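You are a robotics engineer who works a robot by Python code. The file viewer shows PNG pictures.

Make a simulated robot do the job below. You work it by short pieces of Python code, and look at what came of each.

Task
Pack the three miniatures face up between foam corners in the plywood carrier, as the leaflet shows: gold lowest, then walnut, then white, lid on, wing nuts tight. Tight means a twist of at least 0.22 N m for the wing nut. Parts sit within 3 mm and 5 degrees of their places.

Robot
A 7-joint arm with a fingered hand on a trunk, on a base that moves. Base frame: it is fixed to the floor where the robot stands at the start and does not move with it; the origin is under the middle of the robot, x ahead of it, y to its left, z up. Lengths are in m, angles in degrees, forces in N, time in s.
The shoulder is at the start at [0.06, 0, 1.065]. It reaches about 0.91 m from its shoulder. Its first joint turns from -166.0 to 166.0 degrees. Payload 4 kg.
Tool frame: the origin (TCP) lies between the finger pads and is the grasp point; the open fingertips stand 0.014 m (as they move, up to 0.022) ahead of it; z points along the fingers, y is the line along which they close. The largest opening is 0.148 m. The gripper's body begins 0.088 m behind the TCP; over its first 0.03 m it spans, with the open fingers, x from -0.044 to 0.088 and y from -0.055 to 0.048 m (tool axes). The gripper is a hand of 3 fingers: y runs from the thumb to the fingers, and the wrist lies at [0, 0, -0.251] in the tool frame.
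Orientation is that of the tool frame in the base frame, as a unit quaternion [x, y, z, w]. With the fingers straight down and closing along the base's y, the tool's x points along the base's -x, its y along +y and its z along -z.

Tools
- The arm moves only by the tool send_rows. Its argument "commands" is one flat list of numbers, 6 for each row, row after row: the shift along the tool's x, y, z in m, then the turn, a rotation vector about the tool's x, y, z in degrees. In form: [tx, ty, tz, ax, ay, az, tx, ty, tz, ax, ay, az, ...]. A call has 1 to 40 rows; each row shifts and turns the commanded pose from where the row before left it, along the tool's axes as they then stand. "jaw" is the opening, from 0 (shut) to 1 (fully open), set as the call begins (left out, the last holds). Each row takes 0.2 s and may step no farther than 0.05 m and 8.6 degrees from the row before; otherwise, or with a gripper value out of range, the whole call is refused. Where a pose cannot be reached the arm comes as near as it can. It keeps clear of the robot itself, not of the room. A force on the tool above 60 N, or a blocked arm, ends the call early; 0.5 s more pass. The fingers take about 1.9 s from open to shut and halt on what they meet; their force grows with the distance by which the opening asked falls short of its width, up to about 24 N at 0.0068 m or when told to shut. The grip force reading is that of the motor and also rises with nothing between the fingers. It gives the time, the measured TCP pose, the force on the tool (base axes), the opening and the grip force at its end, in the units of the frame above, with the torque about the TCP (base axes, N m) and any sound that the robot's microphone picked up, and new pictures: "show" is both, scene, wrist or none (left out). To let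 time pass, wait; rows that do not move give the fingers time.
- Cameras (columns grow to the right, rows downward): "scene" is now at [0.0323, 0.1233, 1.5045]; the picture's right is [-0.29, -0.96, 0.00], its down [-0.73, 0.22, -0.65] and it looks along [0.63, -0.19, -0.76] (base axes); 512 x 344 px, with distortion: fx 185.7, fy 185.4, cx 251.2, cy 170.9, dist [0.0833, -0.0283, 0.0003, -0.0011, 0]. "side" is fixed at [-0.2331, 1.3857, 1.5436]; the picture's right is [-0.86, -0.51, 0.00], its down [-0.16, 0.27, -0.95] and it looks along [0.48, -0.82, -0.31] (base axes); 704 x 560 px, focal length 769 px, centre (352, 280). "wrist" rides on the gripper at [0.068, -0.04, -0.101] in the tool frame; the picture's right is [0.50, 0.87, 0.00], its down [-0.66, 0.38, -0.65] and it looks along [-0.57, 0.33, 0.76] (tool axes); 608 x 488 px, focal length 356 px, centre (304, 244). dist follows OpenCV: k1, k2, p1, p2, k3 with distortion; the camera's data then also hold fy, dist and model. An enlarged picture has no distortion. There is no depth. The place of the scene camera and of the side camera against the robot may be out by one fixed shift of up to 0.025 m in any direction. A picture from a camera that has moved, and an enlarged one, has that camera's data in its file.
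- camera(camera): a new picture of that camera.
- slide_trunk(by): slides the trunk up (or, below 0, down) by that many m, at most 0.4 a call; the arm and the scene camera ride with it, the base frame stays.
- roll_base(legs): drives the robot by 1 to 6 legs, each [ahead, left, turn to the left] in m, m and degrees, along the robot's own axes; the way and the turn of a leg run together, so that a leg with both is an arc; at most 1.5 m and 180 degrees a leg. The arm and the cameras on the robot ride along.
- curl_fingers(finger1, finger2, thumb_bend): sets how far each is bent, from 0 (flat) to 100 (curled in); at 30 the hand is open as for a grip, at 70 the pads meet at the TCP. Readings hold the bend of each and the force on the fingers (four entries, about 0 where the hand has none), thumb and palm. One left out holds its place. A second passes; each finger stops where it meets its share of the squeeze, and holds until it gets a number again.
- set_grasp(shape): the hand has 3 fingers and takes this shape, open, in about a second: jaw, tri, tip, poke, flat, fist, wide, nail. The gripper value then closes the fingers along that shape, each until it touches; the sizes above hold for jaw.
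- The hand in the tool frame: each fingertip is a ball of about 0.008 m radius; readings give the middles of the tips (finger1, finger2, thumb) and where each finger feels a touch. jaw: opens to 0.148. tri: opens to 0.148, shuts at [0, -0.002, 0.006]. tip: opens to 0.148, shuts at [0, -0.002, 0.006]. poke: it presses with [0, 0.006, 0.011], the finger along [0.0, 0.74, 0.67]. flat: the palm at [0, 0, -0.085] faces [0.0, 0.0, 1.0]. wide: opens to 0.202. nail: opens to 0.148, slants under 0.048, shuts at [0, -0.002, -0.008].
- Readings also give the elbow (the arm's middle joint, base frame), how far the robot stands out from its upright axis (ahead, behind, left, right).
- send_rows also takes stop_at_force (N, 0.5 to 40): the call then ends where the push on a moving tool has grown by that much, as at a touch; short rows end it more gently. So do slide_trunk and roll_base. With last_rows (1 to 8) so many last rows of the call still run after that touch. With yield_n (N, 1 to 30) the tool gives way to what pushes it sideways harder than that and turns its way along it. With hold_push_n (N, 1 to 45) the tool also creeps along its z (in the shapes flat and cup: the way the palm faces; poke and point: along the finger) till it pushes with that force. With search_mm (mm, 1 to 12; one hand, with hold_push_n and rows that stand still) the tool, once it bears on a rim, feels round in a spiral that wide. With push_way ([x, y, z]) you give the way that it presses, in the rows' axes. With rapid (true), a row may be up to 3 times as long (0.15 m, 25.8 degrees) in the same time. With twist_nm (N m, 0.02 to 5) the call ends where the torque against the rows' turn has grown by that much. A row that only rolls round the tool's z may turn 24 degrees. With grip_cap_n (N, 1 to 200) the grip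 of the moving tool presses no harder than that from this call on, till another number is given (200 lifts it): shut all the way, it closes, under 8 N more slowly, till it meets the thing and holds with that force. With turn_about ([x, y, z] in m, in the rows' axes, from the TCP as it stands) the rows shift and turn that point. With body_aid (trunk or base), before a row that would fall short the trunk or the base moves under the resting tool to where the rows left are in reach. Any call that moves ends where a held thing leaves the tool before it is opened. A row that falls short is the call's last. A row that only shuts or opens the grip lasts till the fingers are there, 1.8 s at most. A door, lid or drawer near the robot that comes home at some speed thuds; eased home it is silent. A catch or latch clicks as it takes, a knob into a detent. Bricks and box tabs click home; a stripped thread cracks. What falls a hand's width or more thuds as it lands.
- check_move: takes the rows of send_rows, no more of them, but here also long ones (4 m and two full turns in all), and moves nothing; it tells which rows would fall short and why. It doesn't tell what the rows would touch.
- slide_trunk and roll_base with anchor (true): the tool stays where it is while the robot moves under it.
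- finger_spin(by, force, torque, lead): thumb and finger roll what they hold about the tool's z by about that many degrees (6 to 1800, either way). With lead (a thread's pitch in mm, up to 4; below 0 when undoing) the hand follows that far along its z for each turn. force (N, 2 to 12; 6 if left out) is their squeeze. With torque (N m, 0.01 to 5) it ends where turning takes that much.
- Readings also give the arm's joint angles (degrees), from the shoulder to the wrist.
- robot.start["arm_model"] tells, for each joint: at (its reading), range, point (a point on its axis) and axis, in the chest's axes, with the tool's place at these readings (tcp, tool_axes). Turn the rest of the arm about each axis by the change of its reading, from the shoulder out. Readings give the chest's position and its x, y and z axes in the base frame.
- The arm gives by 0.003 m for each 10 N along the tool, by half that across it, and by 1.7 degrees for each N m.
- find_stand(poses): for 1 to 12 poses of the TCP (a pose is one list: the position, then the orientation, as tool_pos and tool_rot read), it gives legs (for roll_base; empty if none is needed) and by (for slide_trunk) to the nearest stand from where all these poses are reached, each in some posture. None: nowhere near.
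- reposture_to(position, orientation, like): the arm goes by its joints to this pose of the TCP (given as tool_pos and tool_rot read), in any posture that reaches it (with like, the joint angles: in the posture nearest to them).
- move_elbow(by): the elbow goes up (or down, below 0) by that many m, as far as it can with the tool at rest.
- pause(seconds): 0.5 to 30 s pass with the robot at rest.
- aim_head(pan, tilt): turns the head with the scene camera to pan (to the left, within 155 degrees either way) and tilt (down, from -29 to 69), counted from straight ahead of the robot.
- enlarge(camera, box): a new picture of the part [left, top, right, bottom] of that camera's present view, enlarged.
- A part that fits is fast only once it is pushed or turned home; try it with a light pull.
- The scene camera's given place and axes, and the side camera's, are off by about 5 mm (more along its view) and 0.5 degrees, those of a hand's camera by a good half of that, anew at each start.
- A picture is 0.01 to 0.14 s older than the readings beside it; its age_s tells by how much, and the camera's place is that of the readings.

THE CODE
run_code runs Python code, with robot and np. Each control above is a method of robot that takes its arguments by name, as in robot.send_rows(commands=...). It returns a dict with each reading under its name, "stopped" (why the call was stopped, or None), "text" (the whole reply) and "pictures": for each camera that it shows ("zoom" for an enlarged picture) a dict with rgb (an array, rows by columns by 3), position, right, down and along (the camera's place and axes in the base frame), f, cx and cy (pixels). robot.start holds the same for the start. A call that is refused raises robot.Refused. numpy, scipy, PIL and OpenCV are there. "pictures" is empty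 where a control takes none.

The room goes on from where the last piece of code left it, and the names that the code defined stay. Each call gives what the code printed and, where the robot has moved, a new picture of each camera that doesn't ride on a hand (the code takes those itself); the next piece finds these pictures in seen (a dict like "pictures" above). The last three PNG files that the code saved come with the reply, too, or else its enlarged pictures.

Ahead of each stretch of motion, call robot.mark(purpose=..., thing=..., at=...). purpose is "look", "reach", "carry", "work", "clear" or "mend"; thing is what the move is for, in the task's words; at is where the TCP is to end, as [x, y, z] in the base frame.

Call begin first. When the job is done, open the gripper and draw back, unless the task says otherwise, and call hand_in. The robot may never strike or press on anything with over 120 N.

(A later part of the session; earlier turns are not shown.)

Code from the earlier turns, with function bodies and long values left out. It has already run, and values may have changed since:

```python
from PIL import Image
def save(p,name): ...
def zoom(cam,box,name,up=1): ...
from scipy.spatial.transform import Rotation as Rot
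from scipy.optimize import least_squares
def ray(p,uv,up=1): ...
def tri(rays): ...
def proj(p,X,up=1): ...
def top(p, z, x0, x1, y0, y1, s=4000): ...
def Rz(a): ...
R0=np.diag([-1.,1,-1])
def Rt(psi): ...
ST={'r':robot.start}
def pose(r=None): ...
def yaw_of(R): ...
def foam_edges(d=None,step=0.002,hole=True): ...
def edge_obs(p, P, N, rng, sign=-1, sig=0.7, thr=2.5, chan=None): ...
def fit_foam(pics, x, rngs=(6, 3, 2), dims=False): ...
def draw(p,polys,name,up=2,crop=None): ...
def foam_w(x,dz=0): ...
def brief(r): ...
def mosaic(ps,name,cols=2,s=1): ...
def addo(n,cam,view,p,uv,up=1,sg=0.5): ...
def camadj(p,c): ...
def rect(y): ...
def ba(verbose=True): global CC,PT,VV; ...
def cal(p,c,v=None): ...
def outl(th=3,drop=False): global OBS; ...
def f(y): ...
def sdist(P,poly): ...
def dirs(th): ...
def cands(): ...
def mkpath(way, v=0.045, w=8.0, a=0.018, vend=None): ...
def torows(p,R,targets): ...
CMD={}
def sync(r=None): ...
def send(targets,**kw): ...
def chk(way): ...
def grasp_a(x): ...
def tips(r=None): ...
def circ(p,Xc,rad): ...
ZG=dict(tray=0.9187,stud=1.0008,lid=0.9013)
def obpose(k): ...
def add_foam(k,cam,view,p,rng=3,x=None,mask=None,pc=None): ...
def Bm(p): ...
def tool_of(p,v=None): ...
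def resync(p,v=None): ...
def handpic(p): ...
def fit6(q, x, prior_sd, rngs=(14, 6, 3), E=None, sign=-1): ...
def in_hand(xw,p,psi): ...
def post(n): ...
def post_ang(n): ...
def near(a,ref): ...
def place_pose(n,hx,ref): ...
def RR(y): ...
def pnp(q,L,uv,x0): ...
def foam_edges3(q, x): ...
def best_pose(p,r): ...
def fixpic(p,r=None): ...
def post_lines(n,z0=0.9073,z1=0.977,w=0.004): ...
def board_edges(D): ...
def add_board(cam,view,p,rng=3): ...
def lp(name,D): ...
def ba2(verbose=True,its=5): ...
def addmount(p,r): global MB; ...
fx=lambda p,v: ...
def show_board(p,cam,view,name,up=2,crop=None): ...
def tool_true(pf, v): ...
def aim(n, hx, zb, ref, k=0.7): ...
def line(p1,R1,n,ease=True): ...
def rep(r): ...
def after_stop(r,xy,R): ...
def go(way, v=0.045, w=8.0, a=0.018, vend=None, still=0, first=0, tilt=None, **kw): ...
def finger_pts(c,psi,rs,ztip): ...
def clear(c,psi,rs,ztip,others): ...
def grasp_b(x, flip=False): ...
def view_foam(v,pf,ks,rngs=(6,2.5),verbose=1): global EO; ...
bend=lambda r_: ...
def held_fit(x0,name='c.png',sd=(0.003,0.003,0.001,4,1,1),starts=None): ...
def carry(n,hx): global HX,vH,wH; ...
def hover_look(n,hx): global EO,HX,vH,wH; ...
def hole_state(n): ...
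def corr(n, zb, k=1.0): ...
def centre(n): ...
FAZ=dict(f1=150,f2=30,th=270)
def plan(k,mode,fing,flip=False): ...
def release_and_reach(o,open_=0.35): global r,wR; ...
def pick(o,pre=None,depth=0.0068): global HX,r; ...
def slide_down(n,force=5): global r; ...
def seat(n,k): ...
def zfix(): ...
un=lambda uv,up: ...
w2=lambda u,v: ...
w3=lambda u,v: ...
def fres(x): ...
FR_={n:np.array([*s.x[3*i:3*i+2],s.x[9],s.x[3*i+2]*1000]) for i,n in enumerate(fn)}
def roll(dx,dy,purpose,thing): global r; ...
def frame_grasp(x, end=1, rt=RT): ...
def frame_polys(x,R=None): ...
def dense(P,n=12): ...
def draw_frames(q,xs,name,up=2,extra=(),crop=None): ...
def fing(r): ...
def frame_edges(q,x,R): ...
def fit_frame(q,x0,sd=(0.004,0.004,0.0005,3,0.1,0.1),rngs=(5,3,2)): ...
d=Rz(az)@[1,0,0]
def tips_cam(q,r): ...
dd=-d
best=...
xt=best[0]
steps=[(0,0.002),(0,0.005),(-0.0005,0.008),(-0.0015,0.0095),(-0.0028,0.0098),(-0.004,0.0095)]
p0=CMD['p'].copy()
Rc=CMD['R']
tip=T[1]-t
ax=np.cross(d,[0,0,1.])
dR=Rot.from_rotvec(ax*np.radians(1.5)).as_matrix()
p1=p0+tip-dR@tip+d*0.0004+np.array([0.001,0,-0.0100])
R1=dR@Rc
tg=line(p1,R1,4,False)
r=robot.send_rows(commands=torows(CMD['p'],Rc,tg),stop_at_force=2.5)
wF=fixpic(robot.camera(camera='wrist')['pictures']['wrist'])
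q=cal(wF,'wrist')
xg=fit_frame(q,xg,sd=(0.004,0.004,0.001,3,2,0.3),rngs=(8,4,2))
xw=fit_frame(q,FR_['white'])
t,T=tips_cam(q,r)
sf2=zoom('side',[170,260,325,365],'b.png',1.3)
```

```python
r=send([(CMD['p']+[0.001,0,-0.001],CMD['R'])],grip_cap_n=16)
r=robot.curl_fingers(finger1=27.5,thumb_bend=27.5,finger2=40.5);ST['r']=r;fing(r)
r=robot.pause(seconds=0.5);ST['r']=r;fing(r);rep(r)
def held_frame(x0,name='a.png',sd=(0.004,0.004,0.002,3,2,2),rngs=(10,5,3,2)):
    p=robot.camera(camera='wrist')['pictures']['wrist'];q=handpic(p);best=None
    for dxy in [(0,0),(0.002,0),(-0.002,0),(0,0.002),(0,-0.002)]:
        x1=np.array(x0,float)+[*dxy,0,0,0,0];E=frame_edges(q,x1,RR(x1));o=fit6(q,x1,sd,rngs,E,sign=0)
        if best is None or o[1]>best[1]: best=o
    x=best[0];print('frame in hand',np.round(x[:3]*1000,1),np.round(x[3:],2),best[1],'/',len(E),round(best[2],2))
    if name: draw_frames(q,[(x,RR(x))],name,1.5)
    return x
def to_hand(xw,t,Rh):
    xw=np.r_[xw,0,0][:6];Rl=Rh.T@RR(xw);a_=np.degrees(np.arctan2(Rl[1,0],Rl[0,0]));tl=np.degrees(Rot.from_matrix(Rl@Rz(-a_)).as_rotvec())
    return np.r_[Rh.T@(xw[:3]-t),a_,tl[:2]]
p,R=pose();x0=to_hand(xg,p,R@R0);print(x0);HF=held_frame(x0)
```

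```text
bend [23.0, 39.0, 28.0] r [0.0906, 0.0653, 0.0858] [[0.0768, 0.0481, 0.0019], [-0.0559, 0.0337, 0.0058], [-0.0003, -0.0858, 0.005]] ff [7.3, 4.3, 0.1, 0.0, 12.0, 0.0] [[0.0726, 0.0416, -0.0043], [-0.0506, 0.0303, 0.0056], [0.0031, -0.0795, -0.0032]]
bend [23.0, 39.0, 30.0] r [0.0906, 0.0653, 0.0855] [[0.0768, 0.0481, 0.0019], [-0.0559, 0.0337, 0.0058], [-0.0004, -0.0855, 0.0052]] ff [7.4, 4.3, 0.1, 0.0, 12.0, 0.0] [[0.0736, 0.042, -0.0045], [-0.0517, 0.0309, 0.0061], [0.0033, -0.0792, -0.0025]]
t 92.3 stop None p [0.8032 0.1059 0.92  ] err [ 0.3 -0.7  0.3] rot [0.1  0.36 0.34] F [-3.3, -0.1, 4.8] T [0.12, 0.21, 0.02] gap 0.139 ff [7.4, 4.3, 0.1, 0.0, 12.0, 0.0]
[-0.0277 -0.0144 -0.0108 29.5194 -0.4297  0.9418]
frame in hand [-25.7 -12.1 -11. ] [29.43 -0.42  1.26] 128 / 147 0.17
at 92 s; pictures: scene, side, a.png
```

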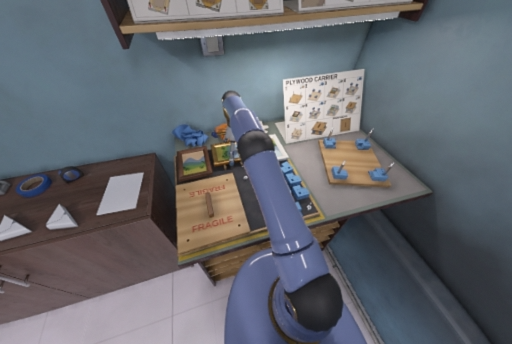

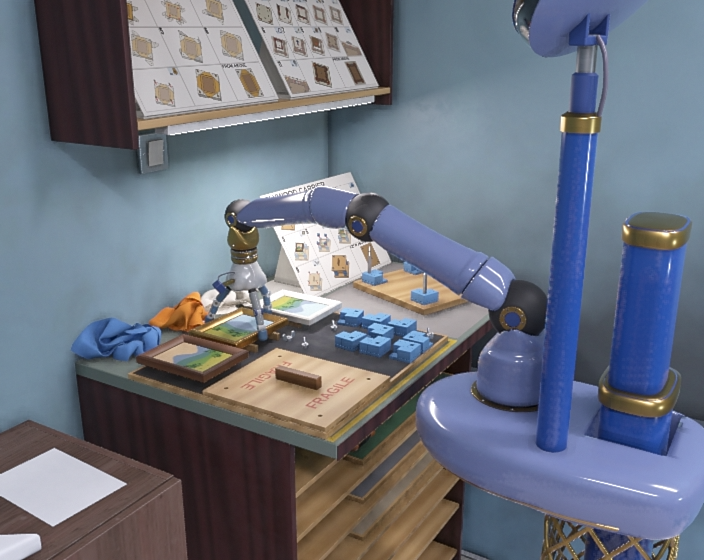

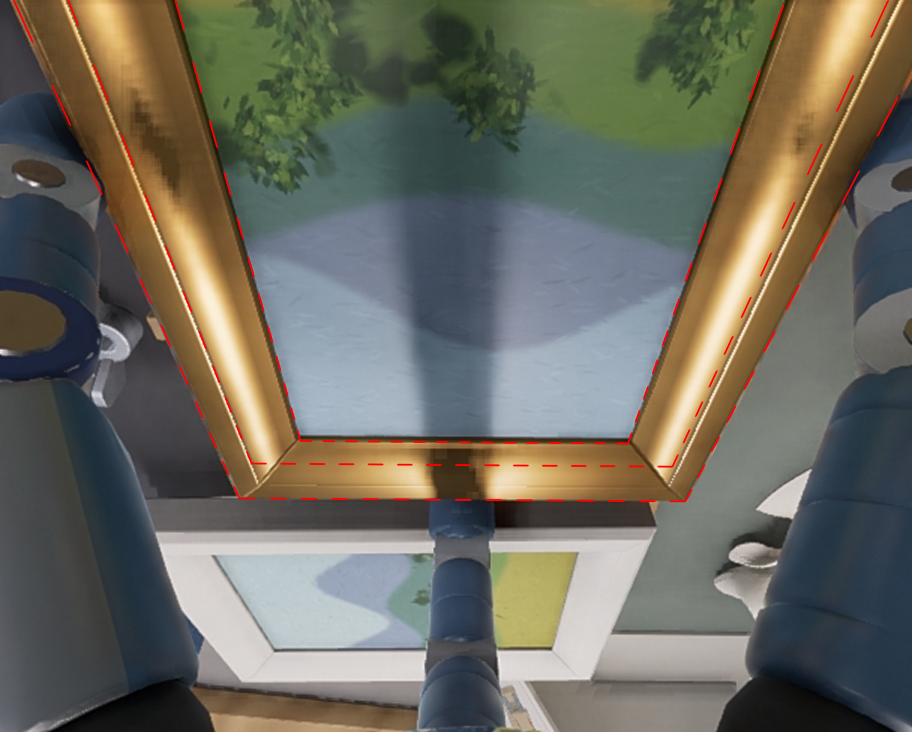

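```python
robot.mark(purpose='carry',thing='gold miniature',at=[0.634,-0.398,0.917])
p0=CMD['p'].copy();Rc=CMD['R']
r=send([(p0+[-0.001*k/5,0,z],Rc) for k,z in enumerate((0.002,0.006,0.012,0.019,0.025,0.028))]);rep(r);fing(r)
HF=held_frame(HF)
sf2=zoom('side',[170,250,325,365],'b.png',1.3)
```

```text
t 93.7 stop None p [0.8038 0.1055 0.9471] err [ 1.9 -1.1 -0.6] rot [-0.25  0.04  0.25] F [-0.3, 0.6, -1.5] T [-0.06, 0.02, 0.03] gap 0.1383 ff [8.0, 4.0, 0.0, 0.1, 9.6, 0.0]
bend [22.0, 39.0, 30.0] r [0.0916, 0.0655, 0.0823] [[0.0779, 0.0482, 0.001], [-0.0557, 0.0345, 0.006], [-0.0001, -0.0823, 0.0047]] ff [8.0, 4.0, 0.0, 0.1, 9.6, 0.0] [[0.0738, 0.043, -0.0032], [-0.0503, 0.0306, 0.0053], [0.0037, -0.0783, -0.001]]
frame in hand [-29.  -12.1 -12.6] [29.21 -0.12  0.4 ] 114 / 151 0.25
at 94 s; pictures: scene, side, a.png, b.png
```

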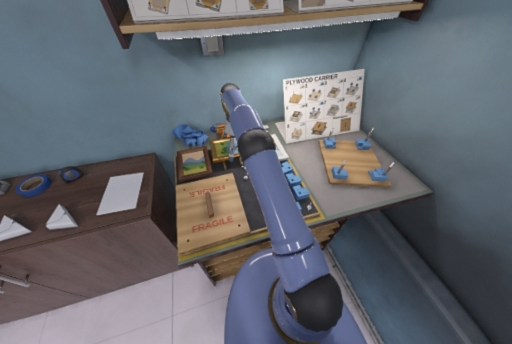

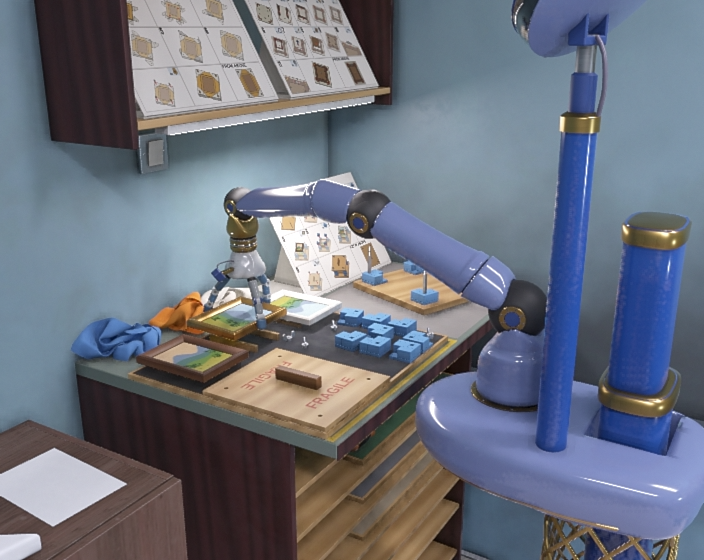

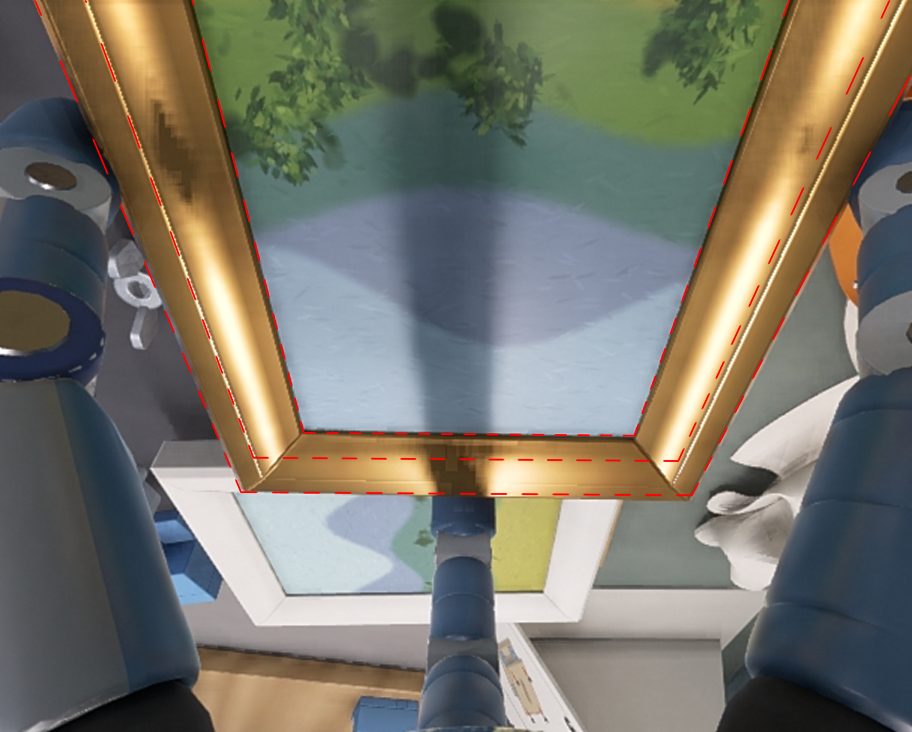

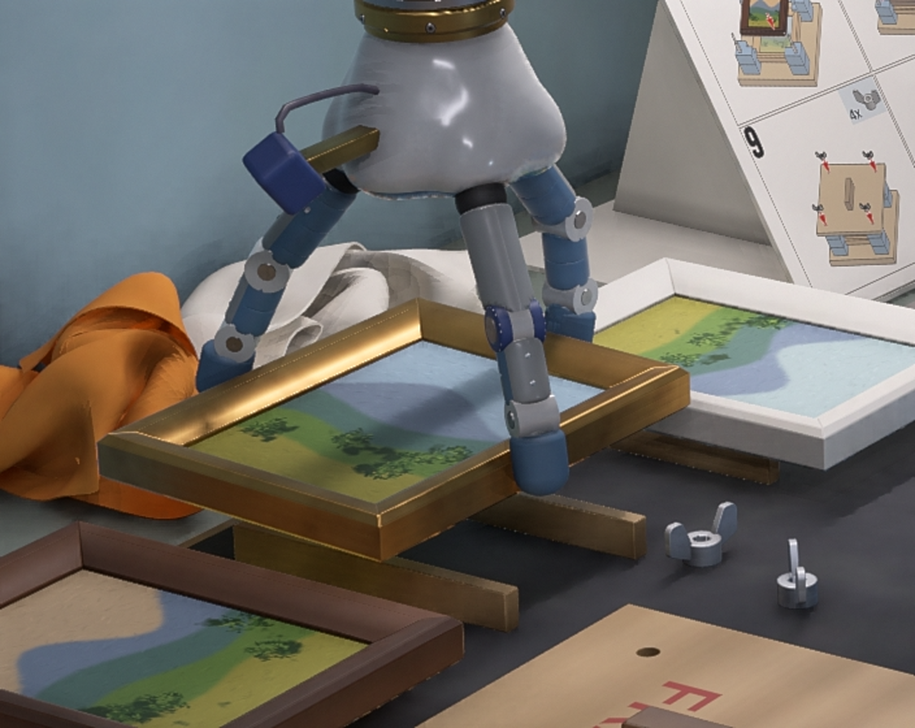

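```python
def frame_aim(hf,zb,c=None,ang=None):
    car=obpose('car');c=car[:2] if c is None else c;ang=car[3] if ang is None else ang
    Rh=Rz(ang)@RR(hf).T;return np.r_[c,zb]-Rh@hf[:3],Rh@R0
def tilt_of(R): y=yaw_of(R);return Rz(-y)@R@R0
ZB=ZG['stud']-0.100
p1,R1=frame_aim(HF,1.022);psi=yaw_of(R1);print(p1,psi)
p0=CMD['p'].copy();y0=CMD['y']=near(CMD['y'],-120)
r=go([(p0[0]-0.03,p0[1]-0.02,0.985,y0+5,0.04),(p1[0],p1[1]+0.252,p1[2],psi)],v=0.035,a=0.012,tilt=tilt_of(R1))
fing(r);HF=held_frame(HF,None)
if not r['stopped'] and HF[2]>-0.016:
    roll(0.0,-0.252,'carry','gold miniature');fing(r);HF=held_frame(HF,'a.png')
```

```text
[ 0.6351 -0.4025  1.0348] -49.64457836628702
t 95.6 stop stopped in row 8: the held thing left the tool; the commanded pose is now the measured one p [0.7273 0.0081 0.9993] err [0. 0. 0.] rot [0. 0. 0.] F [-0.6, 0.5, 0.4] T [0.05, 0.0, -0.05] gap 0.129 ff [0.0, 0.1, 0.1, 0.0, 0.1, 0.0]
bend [31.0, 40.0, 31.0] r [0.0789, 0.0644, 0.0859] [[0.0682, 0.0397, 0.0061], [-0.0556, 0.0324, 0.0057], [-0.0001, -0.0859, 0.0038]] ff [0.0, 0.1, 0.1, 0.0, 0.1, 0.0] None
frame in hand [-27.6 -12.  -12.3] [25.7   0.15  1.23] 30 / 147 0.34
at 96 s; pictures: scene, side
```

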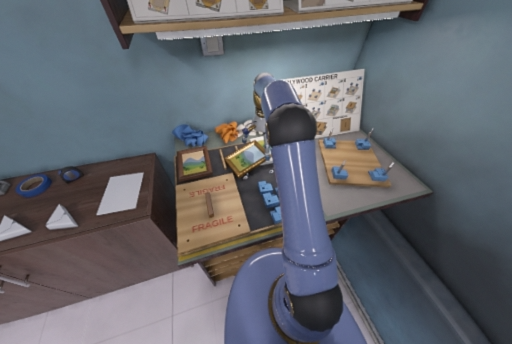

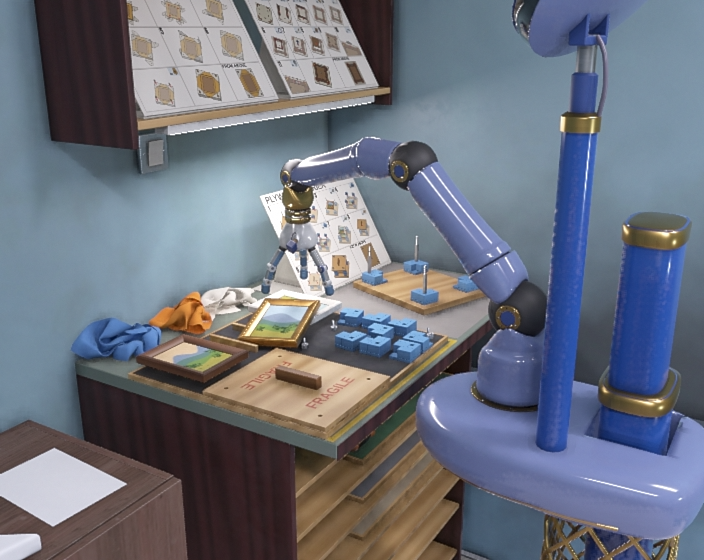

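```python
print(r['text'])
sf3=zoom('side',[195,275,350,375],'a.png',1.6)
cf3=zoom('scene',[195,125,295,200],'b.png',2.2)
wD=fixpic(robot.camera(camera='wrist')['pictures']['wrist']);Image.fromarray(np.asarray(wD['rgb'])).resize((1216,976),Image.BICUBIC).save('c.png')
```

```text
time_s: 95.6
tool_pos: [0.7273, 0.0081, 0.9993]
tool_rot: [0.736, 0.677, -0.002, 0.01]
ft_force: [-0.6, 0.5, 0.4]
wrist_torque: [0.05, 0.0, -0.05]
finger_gap: 0.129
gripper_force: 0.2
shape: fingers
bend: [31.0, 40.0, 31.0]
finger forces: [0.0, 0.1, 0.1, 0.0, 0.1, 0.0]
fingertips: [[0.0682, 0.0397, 0.0061], [-0.0556, 0.0324, 0.0057], [-0.0001, -0.0859, 0.0038]]
joint angles: [3.2, 37.7, -8.7, 69.5, 4.7, 72.3, -6.7]
elbow: [0.412, 0.073, 1.3072]
joints allow a turn about the tool's z of: [200.0, -180.0]
trunk travel left (down, up): [-0.5, 0.09]
robot x, y, heading: [0.1195, 0.091, -0.1]
stands out: [0.669, 0.353, 0.318, 0.313]
chest position: [0.1164, 0.0918, 1.0658]
chest axes: [[1.0, -0.0008, 0.0004], [0.0008, 1.0, 0.0006], [-0.0004, -0.0006, 1.0]]
head pan, tilt: [-16.7, 49.2]
stopped in row 8: the held thing left the tool; the commanded pose is now the measured one
at 96 s; pictures: a.png, b.png, c.png
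```

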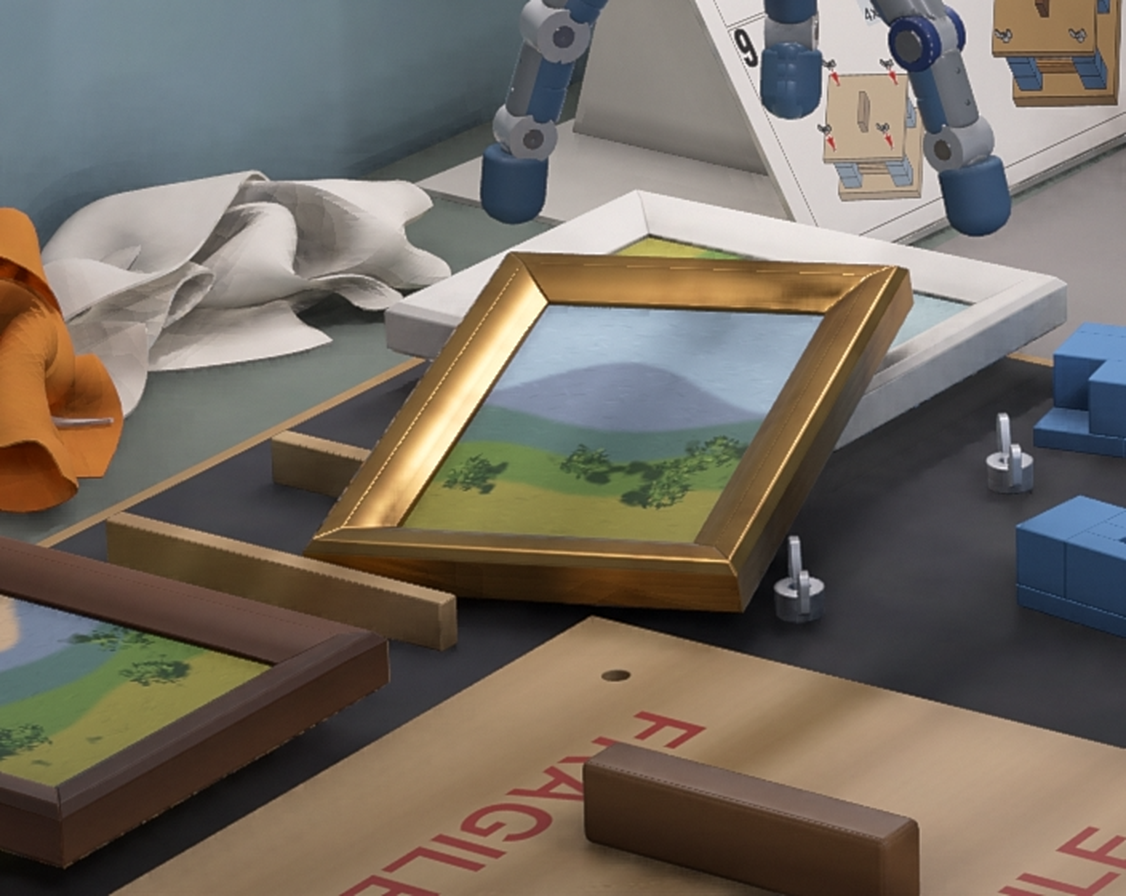

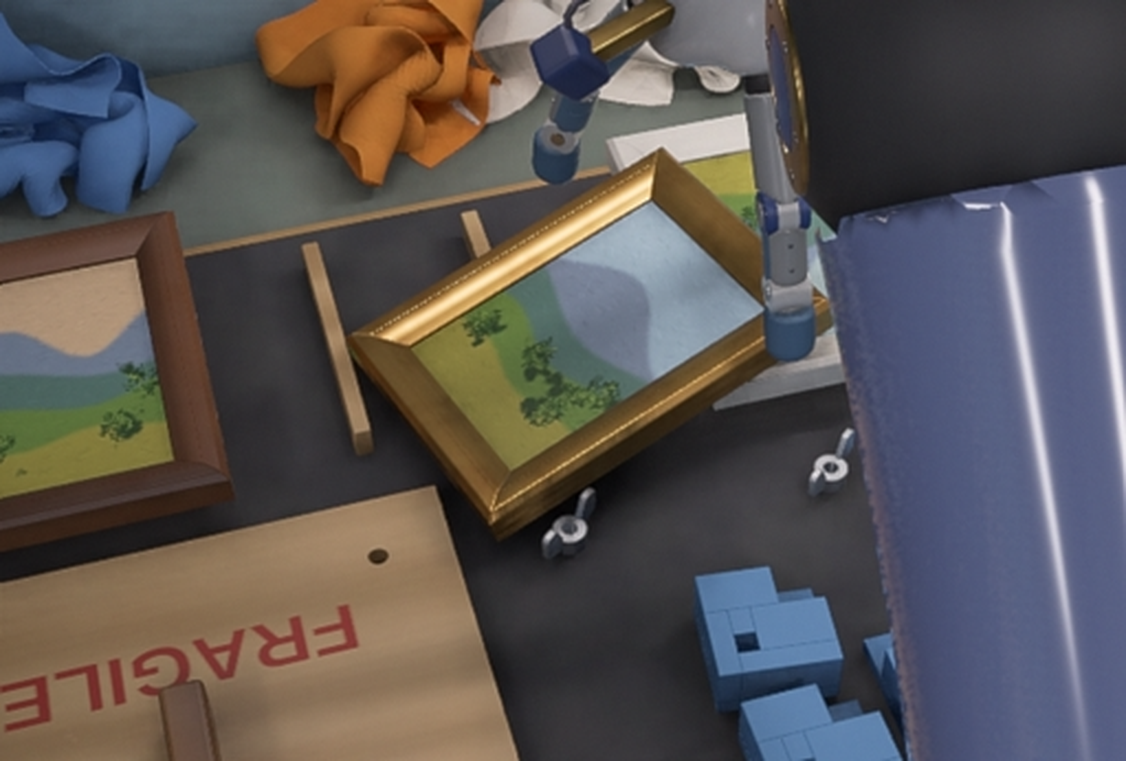

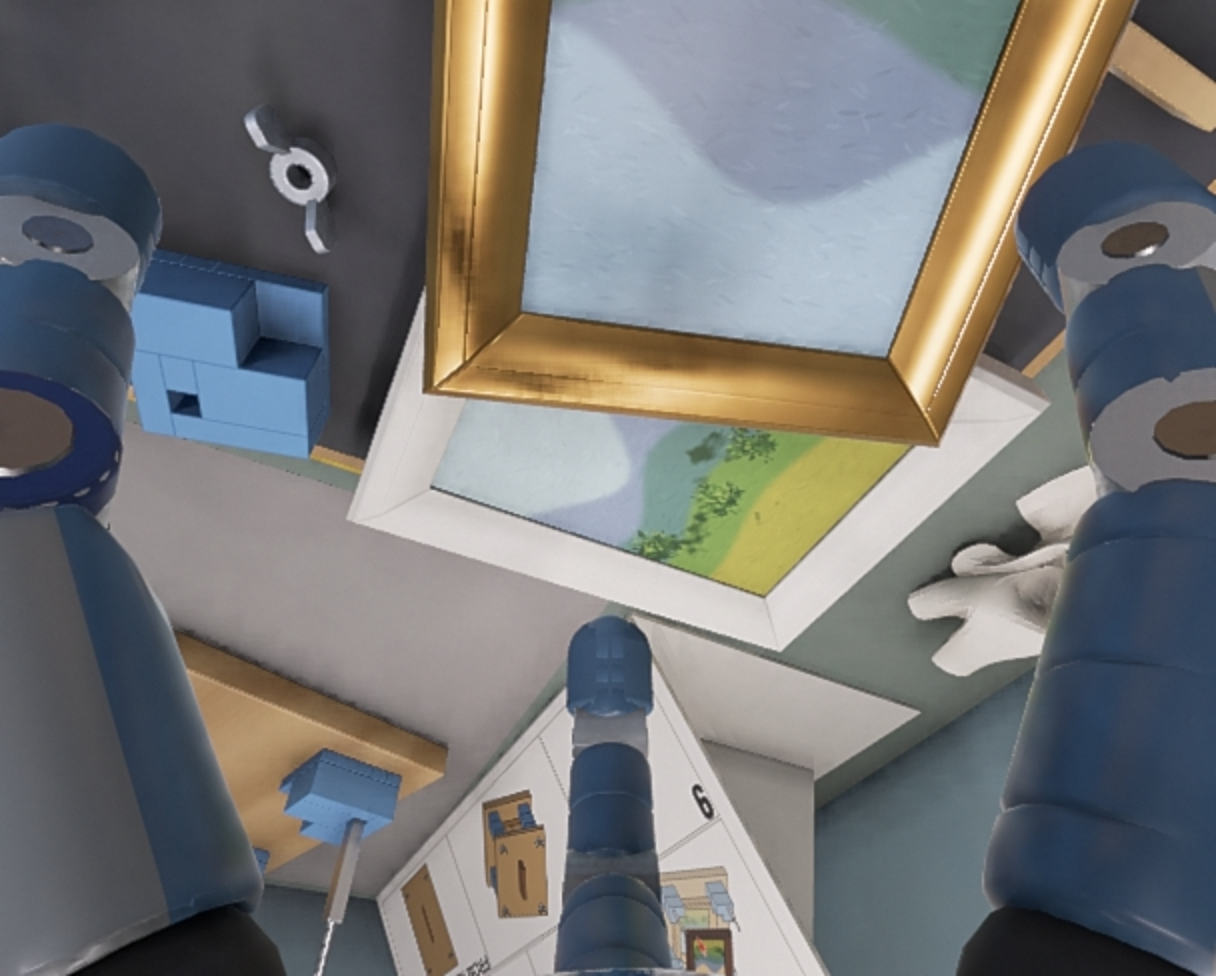

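```python
S_=cal(sf3,'side','side0');C_=cal(cf3,'scene');Wd=cal(wD,'wrist')
PP=[(S_,un((741,611),1.6),(-.09,-.07,0)),(S_,un((738,575),1.6),(-.09,-.07,.0135)),(S_,un((305,552),1.6),(-.09,.07,.0135)),(S_,un((908,268),1.6),(.09,-.07,.0135)),(S_,un((548,304),1.6),(.068,.048,.0085)),(S_,un((822,315),1.6),(.068,-.048,.0085)),
(C_,un((497,541),2.2),(-.09,-.07,0)),(C_,un((345,339),2.2),(-.09,.07,.0135)),(C_,un((661,148),2.2),(.09,.07,.0135)),(C_,un((411,347),2.2),(-.068,.048,.0085)),(C_,un((512,472),2.2),(-.068,-.048,.0085)),(C_,un((651,200),2.2),(.068,.048,.0085)),
(Wd,un((522,312),2),(.068,-.048,.0085)),(Wd,un((888,358),2),(.068,.048,.0085)),(Wd,un((422,392),2),(.09,-.07,.0135)),(Wd,un((940,446),2),(.09,.07,.0135))]
s=least_squares(lambda y:np.concatenate([proj(q,y[:3]+RR(y)@L)[0]-uv for q,uv,L in PP]),[0.74,0.07,0.92,-70,-15,-5],x_scale=[1e-3]*3+[1]*3,loss='soft_l1');xg=s.x;print(xg,np.round(s.fun,1));Rg=RR(xg);print(Rg)
for L in [(-.09,-.07,0),(-.09,.07,0),(.09,.07,0),(.09,-.07,0),(-.098,0,.008),(.098,0,0.004),(0.007,.078,0),(0.007,-.078,0),(-0.007,.078,0),(-0.007,-.078,0)]: print(L,xg[:3]+Rg@L)
for n,a_,b_ in [('strip1 far',(280,432),(469,213)),('strip2 near',(447,597),(360,432)),('strip2 far',(117,515),(310,245)),('nut2',(799,584),(571,528)),('nut3',(1010,461),(831,467)),('lid corner',(594,617),(436,487))]:
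    print(n,tri([ray(S_,a_,1.6),ray(C_,b_,2.2)])[0])
xw=fit_frame(Wd,FR_['white']+[0,-0.002,0,-0.5],rngs=(8,4,2));print(FR_['white'])
im=top(C_,0.915,0.60,0.92,-0.12,0.26,2400);Image.fromarray(im).save('a.png')
draw_frames(S_,[(xg,Rg),xw,FR_['wal']],'b.png',1.6)
```

```text
[  0.737    0.0727   0.9179 -74.4469 -11.7017   0.4713] [ 1.6  0.5 -0.6 -0.7 -1.6  0.3  1.2  0.5  0.9  0.3  3.5 -0.4 -0.1  0.6 -0.8 -0.1  0.1 -0.2 -1.3  0.4 -1.   0.  -0.4  0.4  0.4  0.   0.2 -0.1  0.8  1.3  0.1
  1. ]
[[ 0.2689  0.9631  0.0082]
 [-0.9436  0.2618  0.2028]
 [ 0.1932 -0.0623  0.9792]]
(-0.09, -0.07, 0) [0.6454 0.1393 0.9049]
(-0.09, 0.07, 0) [0.7803 0.1759 0.8962]
(0.09, 0.07, 0) [0.8287 0.0061 0.9309]
(0.09, -0.07, 0) [ 0.6938 -0.0306  0.9396]
(-0.098, 0, 0.008) [0.7108 0.1668 0.9068]
(0.098, 0, 0.004) [ 0.7634 -0.019   0.9408]
(0.007, 0.078, 0) [0.814  0.0865 0.9144]
(0.007, -0.078, 0) [0.6638 0.0456 0.9241]
(-0.007, 0.078, 0) [0.8103 0.0997 0.9117]
(-0.007, -0.078, 0) [0.66   0.0589 0.9214]
strip1 far [0.851  0.1018 0.9081]
strip2 near [0.7219 0.1828 0.9086]
strip2 far [0.8508 0.1816 0.9078]
nut2 [0.6474 0.1063 0.9011]
nut3 [ 0.6474 -0.0136  0.9004]
lid corner [0.6876 0.1566 0.9002]
frame [ 0.7749 -0.0427  0.91  ] [179.57   0.01  -0.  ] 164 / 210 0.38
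[  0.7762  -0.0405   0.91   179.8717]
at 96 s; pictures: a.png, b.png
```

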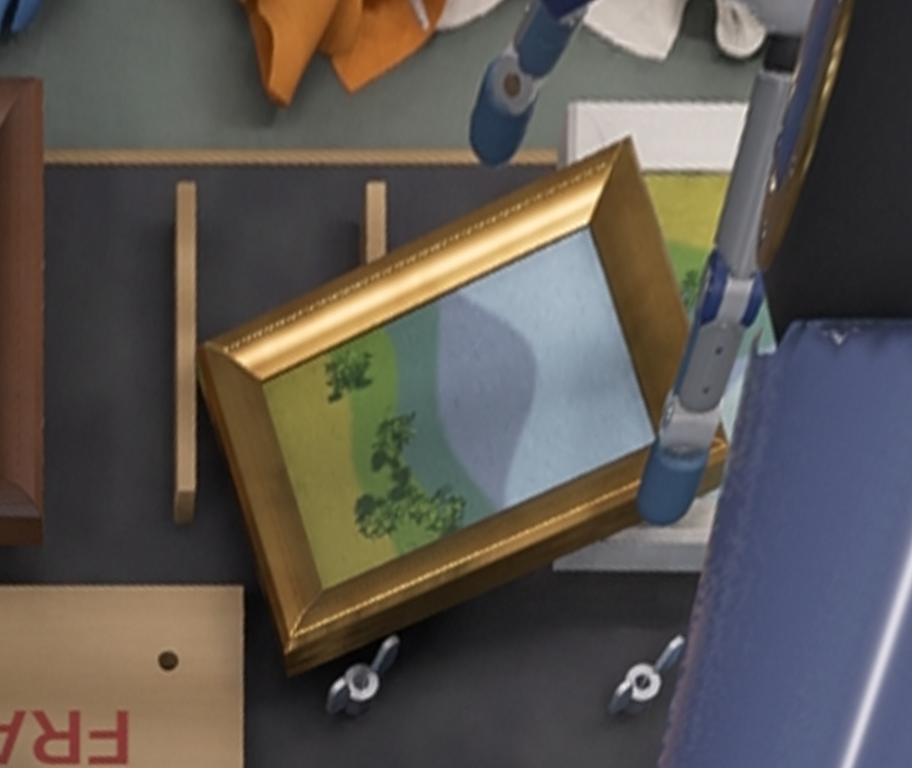

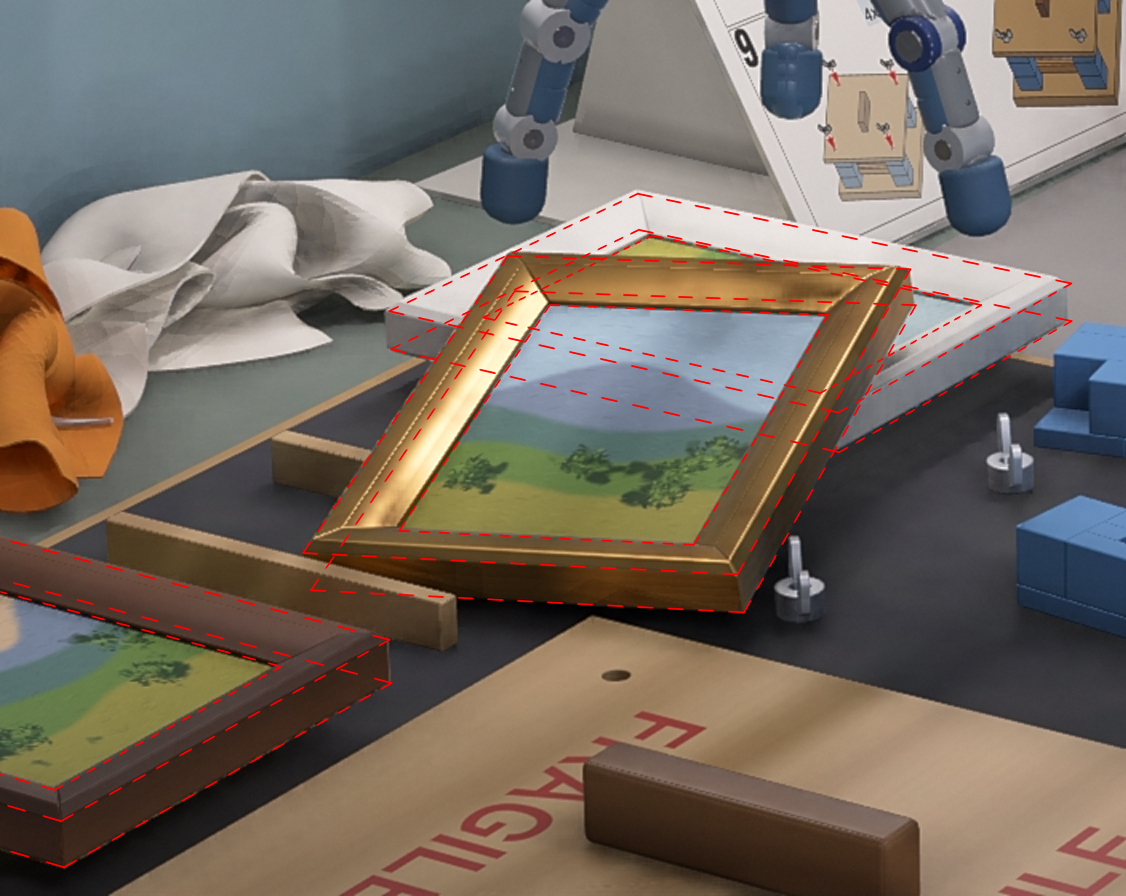

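```python
p0,_=pose()
robot.mark(purpose='mend',thing='gold miniature',at=[float(v) for v in p0])
r=robot.roll_base(legs=[[0.0,-0.252,0]],anchor=True);ST['r']=r;sync(r);rep(r);print(r['robot x, y, heading'],r['joint angles'])
def deep_grasp(x,third='th',end=-1,rt=0.060,hs=0.0,ht=0.006):
    # tool pose: side tips at height hs above the frame's bottom, third tip at ht on the chosen end
    Rf=RR(np.r_[x,0,0][:6]);base=Rz((0 if end==1 else 180)-FAZ[third])
    dl=np.array([end,0,0.]);al=np.arctan2(ht-hs+0.003,rt+0.044)
    Rl=Rot.from_rotvec(np.cross(dl,[0,0,1.])*al).as_matrix()@base
    tipH=Rz(FAZ[third])@[rt,0,-0.006]
    tl=dl*0.0975+[0,0,ht]-Rl@tipH
    return x[:3]+Rf@tl,Rf@Rl@R0
pg,Rg_=deep_grasp(xg);print(pg,yaw_of(Rg_),Rg_[:,2])
for az_,r_,z_ in ((150,0.098,-0.003),(30,0.098,-0.003),(270,0.065,0.006),(150,0.088,0.003),(30,0.088,0.003)):
    P=pg+Rg_@R0@Rz(az_)@[r_,0,-z_];print(P,(P-xg[:3])@Rg)
ph=pg+Rg[:,2]*0.042
print(robot.check_move(commands=torows(CMD['p'],CMD['R'],[(ph,Rg_),(pg,Rg_),(pg+[0,0,0.05],Rg_)]))['text'])
```

```text
t 101.2 stop None p [0.7284 0.0112 0.9991] err [0. 0. 0.] rot [0. 0. 0.] F [0.2, 0.2, 0.5] T [-0.02, 0.03, -0.03] gap 0.1283 ff [0.0, 0.0, 0.1, 0.0, 0.0, 0.1]
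[0.1183, -0.1604, 0.0] [-20.4, 42.0, -5.6, 61.8, 2.7, 76.0, 20.4]
[0.7271 0.1091 0.9174] -164.7957749009022 [-0.0313 -0.1207 -0.9922]
[0.822  0.0848 0.9204] [0.0119 0.0849 0.0056]
[0.6585 0.0404 0.9309] [ 0.0119 -0.0849  0.0056]
[0.7095 0.1707 0.9044] [-0.1025  0.      0.0064]
[0.8122 0.0866 0.9144] [0.0064 0.0762 0.    ]
[0.6654 0.0467 0.9239] [ 0.0064 -0.0762  0.    ]
every row is in reach
fingertips at the last pose, as now bent (base frame): [[0.804, 0.087, 0.962], [0.683, 0.062, 0.969], [0.704, 0.189, 0.955]]
at 101 s; pictures: scene, side
```

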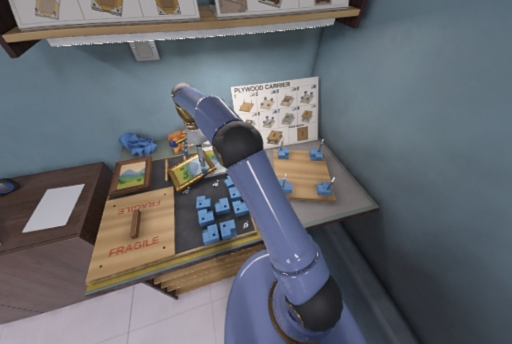

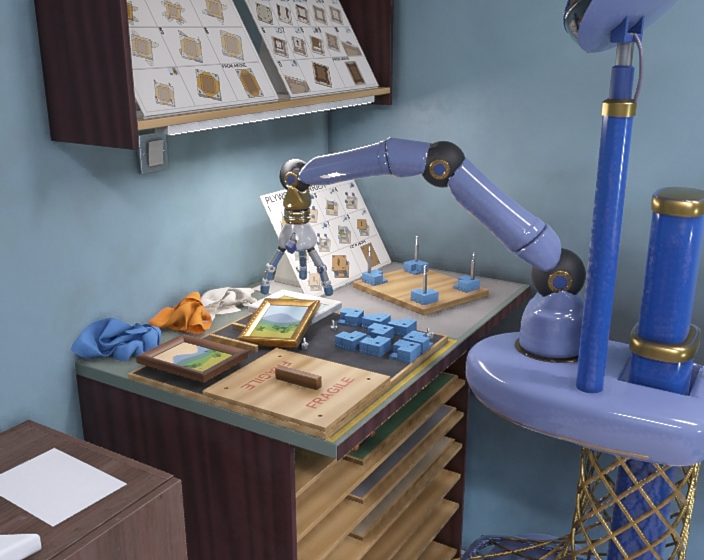

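```python
psi=near(yaw_of(Rg_),-120);CMD['y']=near(CMD['y'],-120)
robot.mark(purpose='mend',thing='gold miniature',at=[float(v) for v in pg])
pa=pg+Rg[:,2]*0.066
r=go([(*pa,psi,0.015),(*ph,psi)],tilt=tilt_of(Rg_),vend=0.006,jaw=1.0,grip_cap_n=14)
r=robot.curl_fingers(finger1=16,finger2=16,thumb_bend=39.5);ST['r']=r;fing(r)
r=robot.pause(seconds=0.5);ST['r']=r;fing(r);rep(r)
wF=fixpic(robot.camera(camera='wrist')['pictures']['wrist']);q=cal(wF,'wrist')
xg2=fit_frame(q,xg,sd=(0.003,0.003,0.001,2,0.5,0.5),rngs=(8,4,2));print(xg)
draw_frames(q,[(xg2,RR(xg2))],'a.png',1.5)
```

```text
t 104.5 stop None p [0.7277 0.1167 0.9576] err [ 0.3 -1.  -0.9] rot [-0.   -0.06  0.27] F [0.2, 0.1, 0.3] T [0.02, 0.0, 0.01] gap 0.1477 ff [0.1, 0.0, 0.1, 0.0, 0.1, 0.1]
bend [16.0, 16.0, 11.0] r [0.097, 0.0983, 0.0923] [[0.0835, 0.0493, -0.0025], [-0.0853, 0.0488, -0.0032], [-0.0002, -0.0923, 0.0006]] ff [0.1, 0.0, 0.0, 0.0, 0.0, 0.0] None
bend [16.0, 16.0, 9.0] r [0.097, 0.0983, 0.0914] [[0.0835, 0.0493, -0.0025], [-0.0853, 0.0488, -0.0032], [0.0003, -0.0914, 0.0009]] ff [0.0, 0.1, 0.0, 0.1, 0.0, 0.1] None
t 106.3 stop None p [0.7276 0.1168 0.9569] err [ 0.2 -0.9 -1.6] rot [ 0.08  0.04 -0.2 ] F [0.0, -0.3, 0.2] T [0.0, -0.02, -0.02] gap 0.1488 ff [0.0, 0.1, 0.0, 0.1, 0.0, 0.1]
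frame [0.7372 0.0736 0.9168] [-74.42 -11.94   0.36] 180 / 217 0.4
[  0.737    0.0727   0.9179 -74.4469 -11.7017   0.4713]
at 106 s; pictures: scene, side, a.png
```

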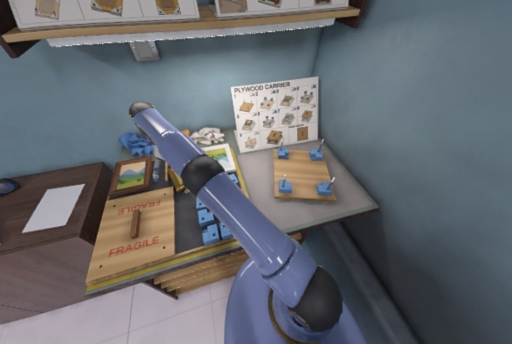

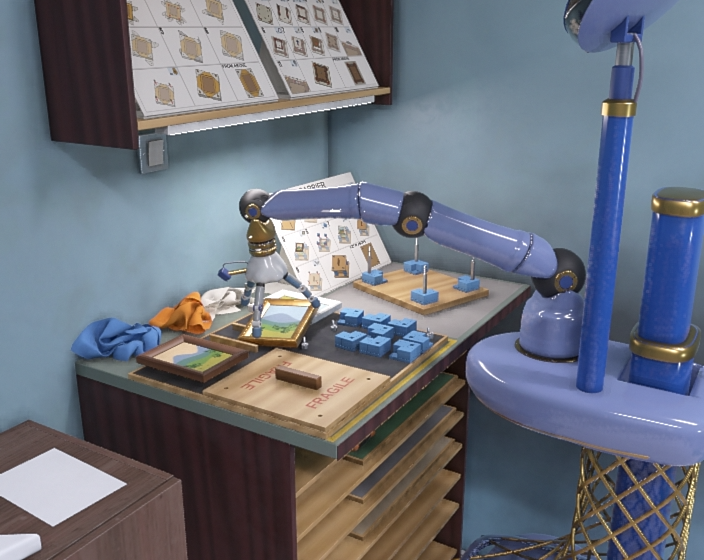

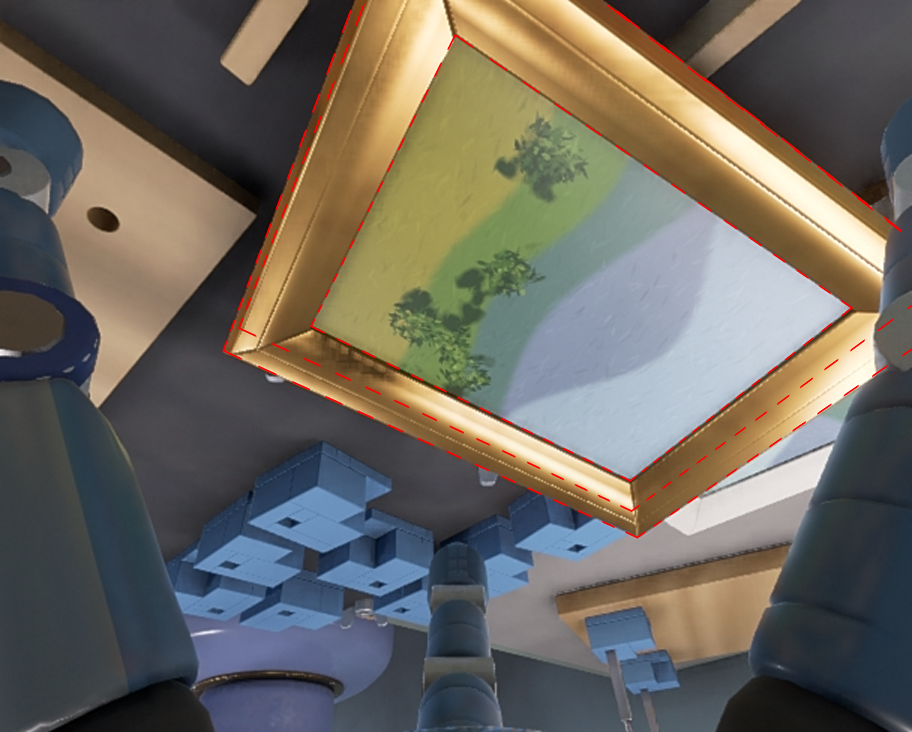

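```python
r=robot.curl_fingers(thumb_bend=39.5);ST['r']=r;fing(r);print(r['text'][-300:])
sf2=zoom('side',[185,250,340,365],'b.png',1.3)
```

```text
bend [16.0, 16.0, 12.0] r [0.097, 0.0983, 0.094] [[0.0835, 0.0493, -0.0025], [-0.0853, 0.0488, -0.0032], [-0.0001, -0.094, -0.0009]] ff [0.0, 0.0, 0.0, 0.0, 0.0, 0.1] None
.4429, 0.0038, 1.1948]
trunk travel left (down, up): [-0.5, 0.09]
robot x, y, heading: [0.1183, -0.1603, 0.0]
stands out: [0.717, 0.353, 0.377, 0.305]
chest position: [0.1169, -0.1583, 1.0644]
chest axes: [[1.0, 0.0, -0.0001], [0.0, 1.0, -0.0002], [0.0001, 0.0002, 1.0]]
head pan, tilt: [-16.7, 49.2]
at 107 s; pictures: scene, side, b.png
```

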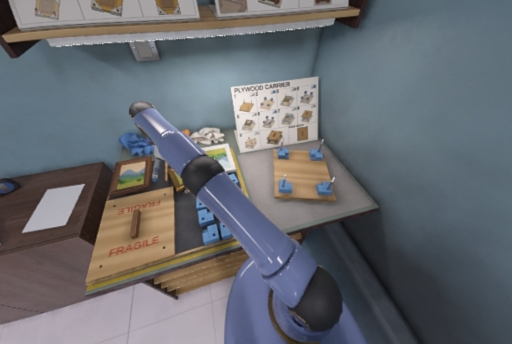

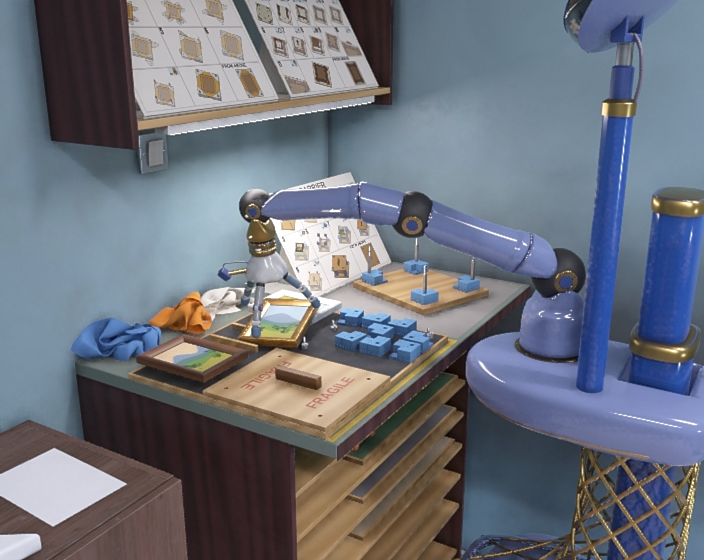

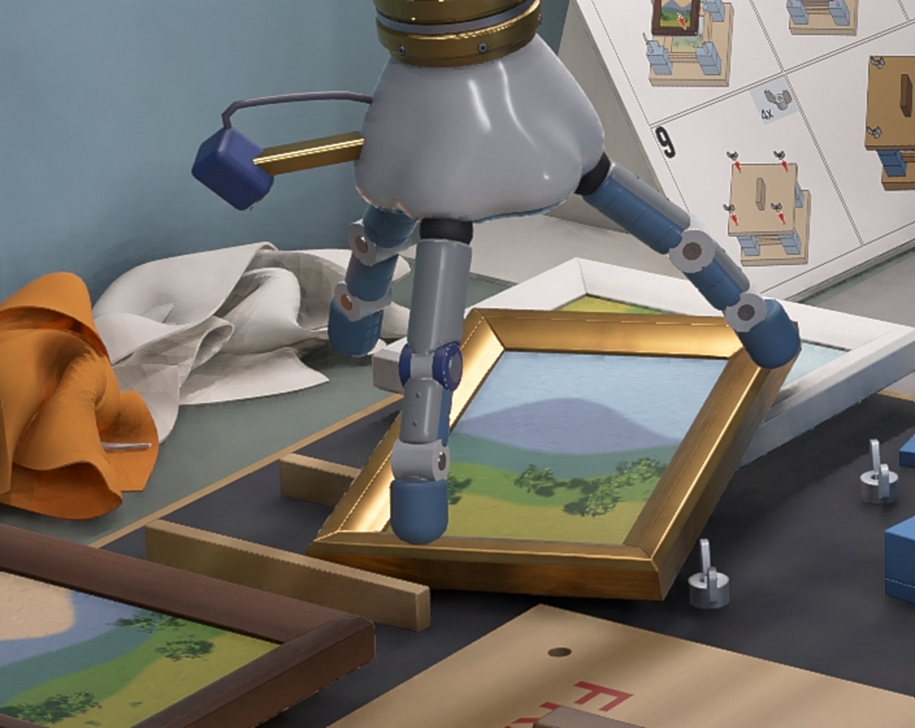

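```python
print(r['text'])
r=robot.pause(seconds=1.0);ST['r']=r;fing(r)
save(robot.camera(camera='wrist')['pictures']['wrist'],'a.png')
```

```text
time_s: 107.2
tool_pos: [0.7276, 0.1168, 0.9569]
tool_rot: [0.989, 0.132, -0.024, 0.057]
ft_force: [0.2, -0.7, -0.1]
mean force: [0.04, -0.25, -0.2]
wrist_torque: [-0.01, 0.01, 0.0]
finger_gap: 0.1521
gripper_force: 0.0
shape: fingers
bend: [16.0, 16.0, 12.0]
finger forces: [0.0, 0.0, 0.0, 0.0, 0.0, 0.1]
fingertips: [[0.0835, 0.0493, -0.0025], [-0.0853, 0.0488, -0.0032], [-0.0001, -0.094, -0.0009]]
joint angles: [-33.9, 61.3, -18.0, 34.5, 10.1, 90.1, 98.7]
elbow: [0.4429, 0.0038, 1.1948]
trunk travel left (down, up): [-0.5, 0.09]
robot x, y, heading: [0.1183, -0.1603, 0.0]
stands out: [0.717, 0.353, 0.377, 0.305]
chest position: [0.1169, -0.1583, 1.0644]
chest axes: [[1.0, 0.0, -0.0001], [0.0, 1.0, -0.0002], [0.0001, 0.0002, 1.0]]
head pan, tilt: [-16.7, 49.2]
bend [16.0, 16.0, 11.0] r [0.097, 0.0983, 0.094] [[0.0835, 0.0493, -0.0025], [-0.0853, 0.0488, -0.0032], [-0.0001, -0.094, -0.0009]] ff [0.0, 0.2, 0.0, 0.0, 0.0, 0.0] None
at 108 s; pictures: scene, side, a.png
```

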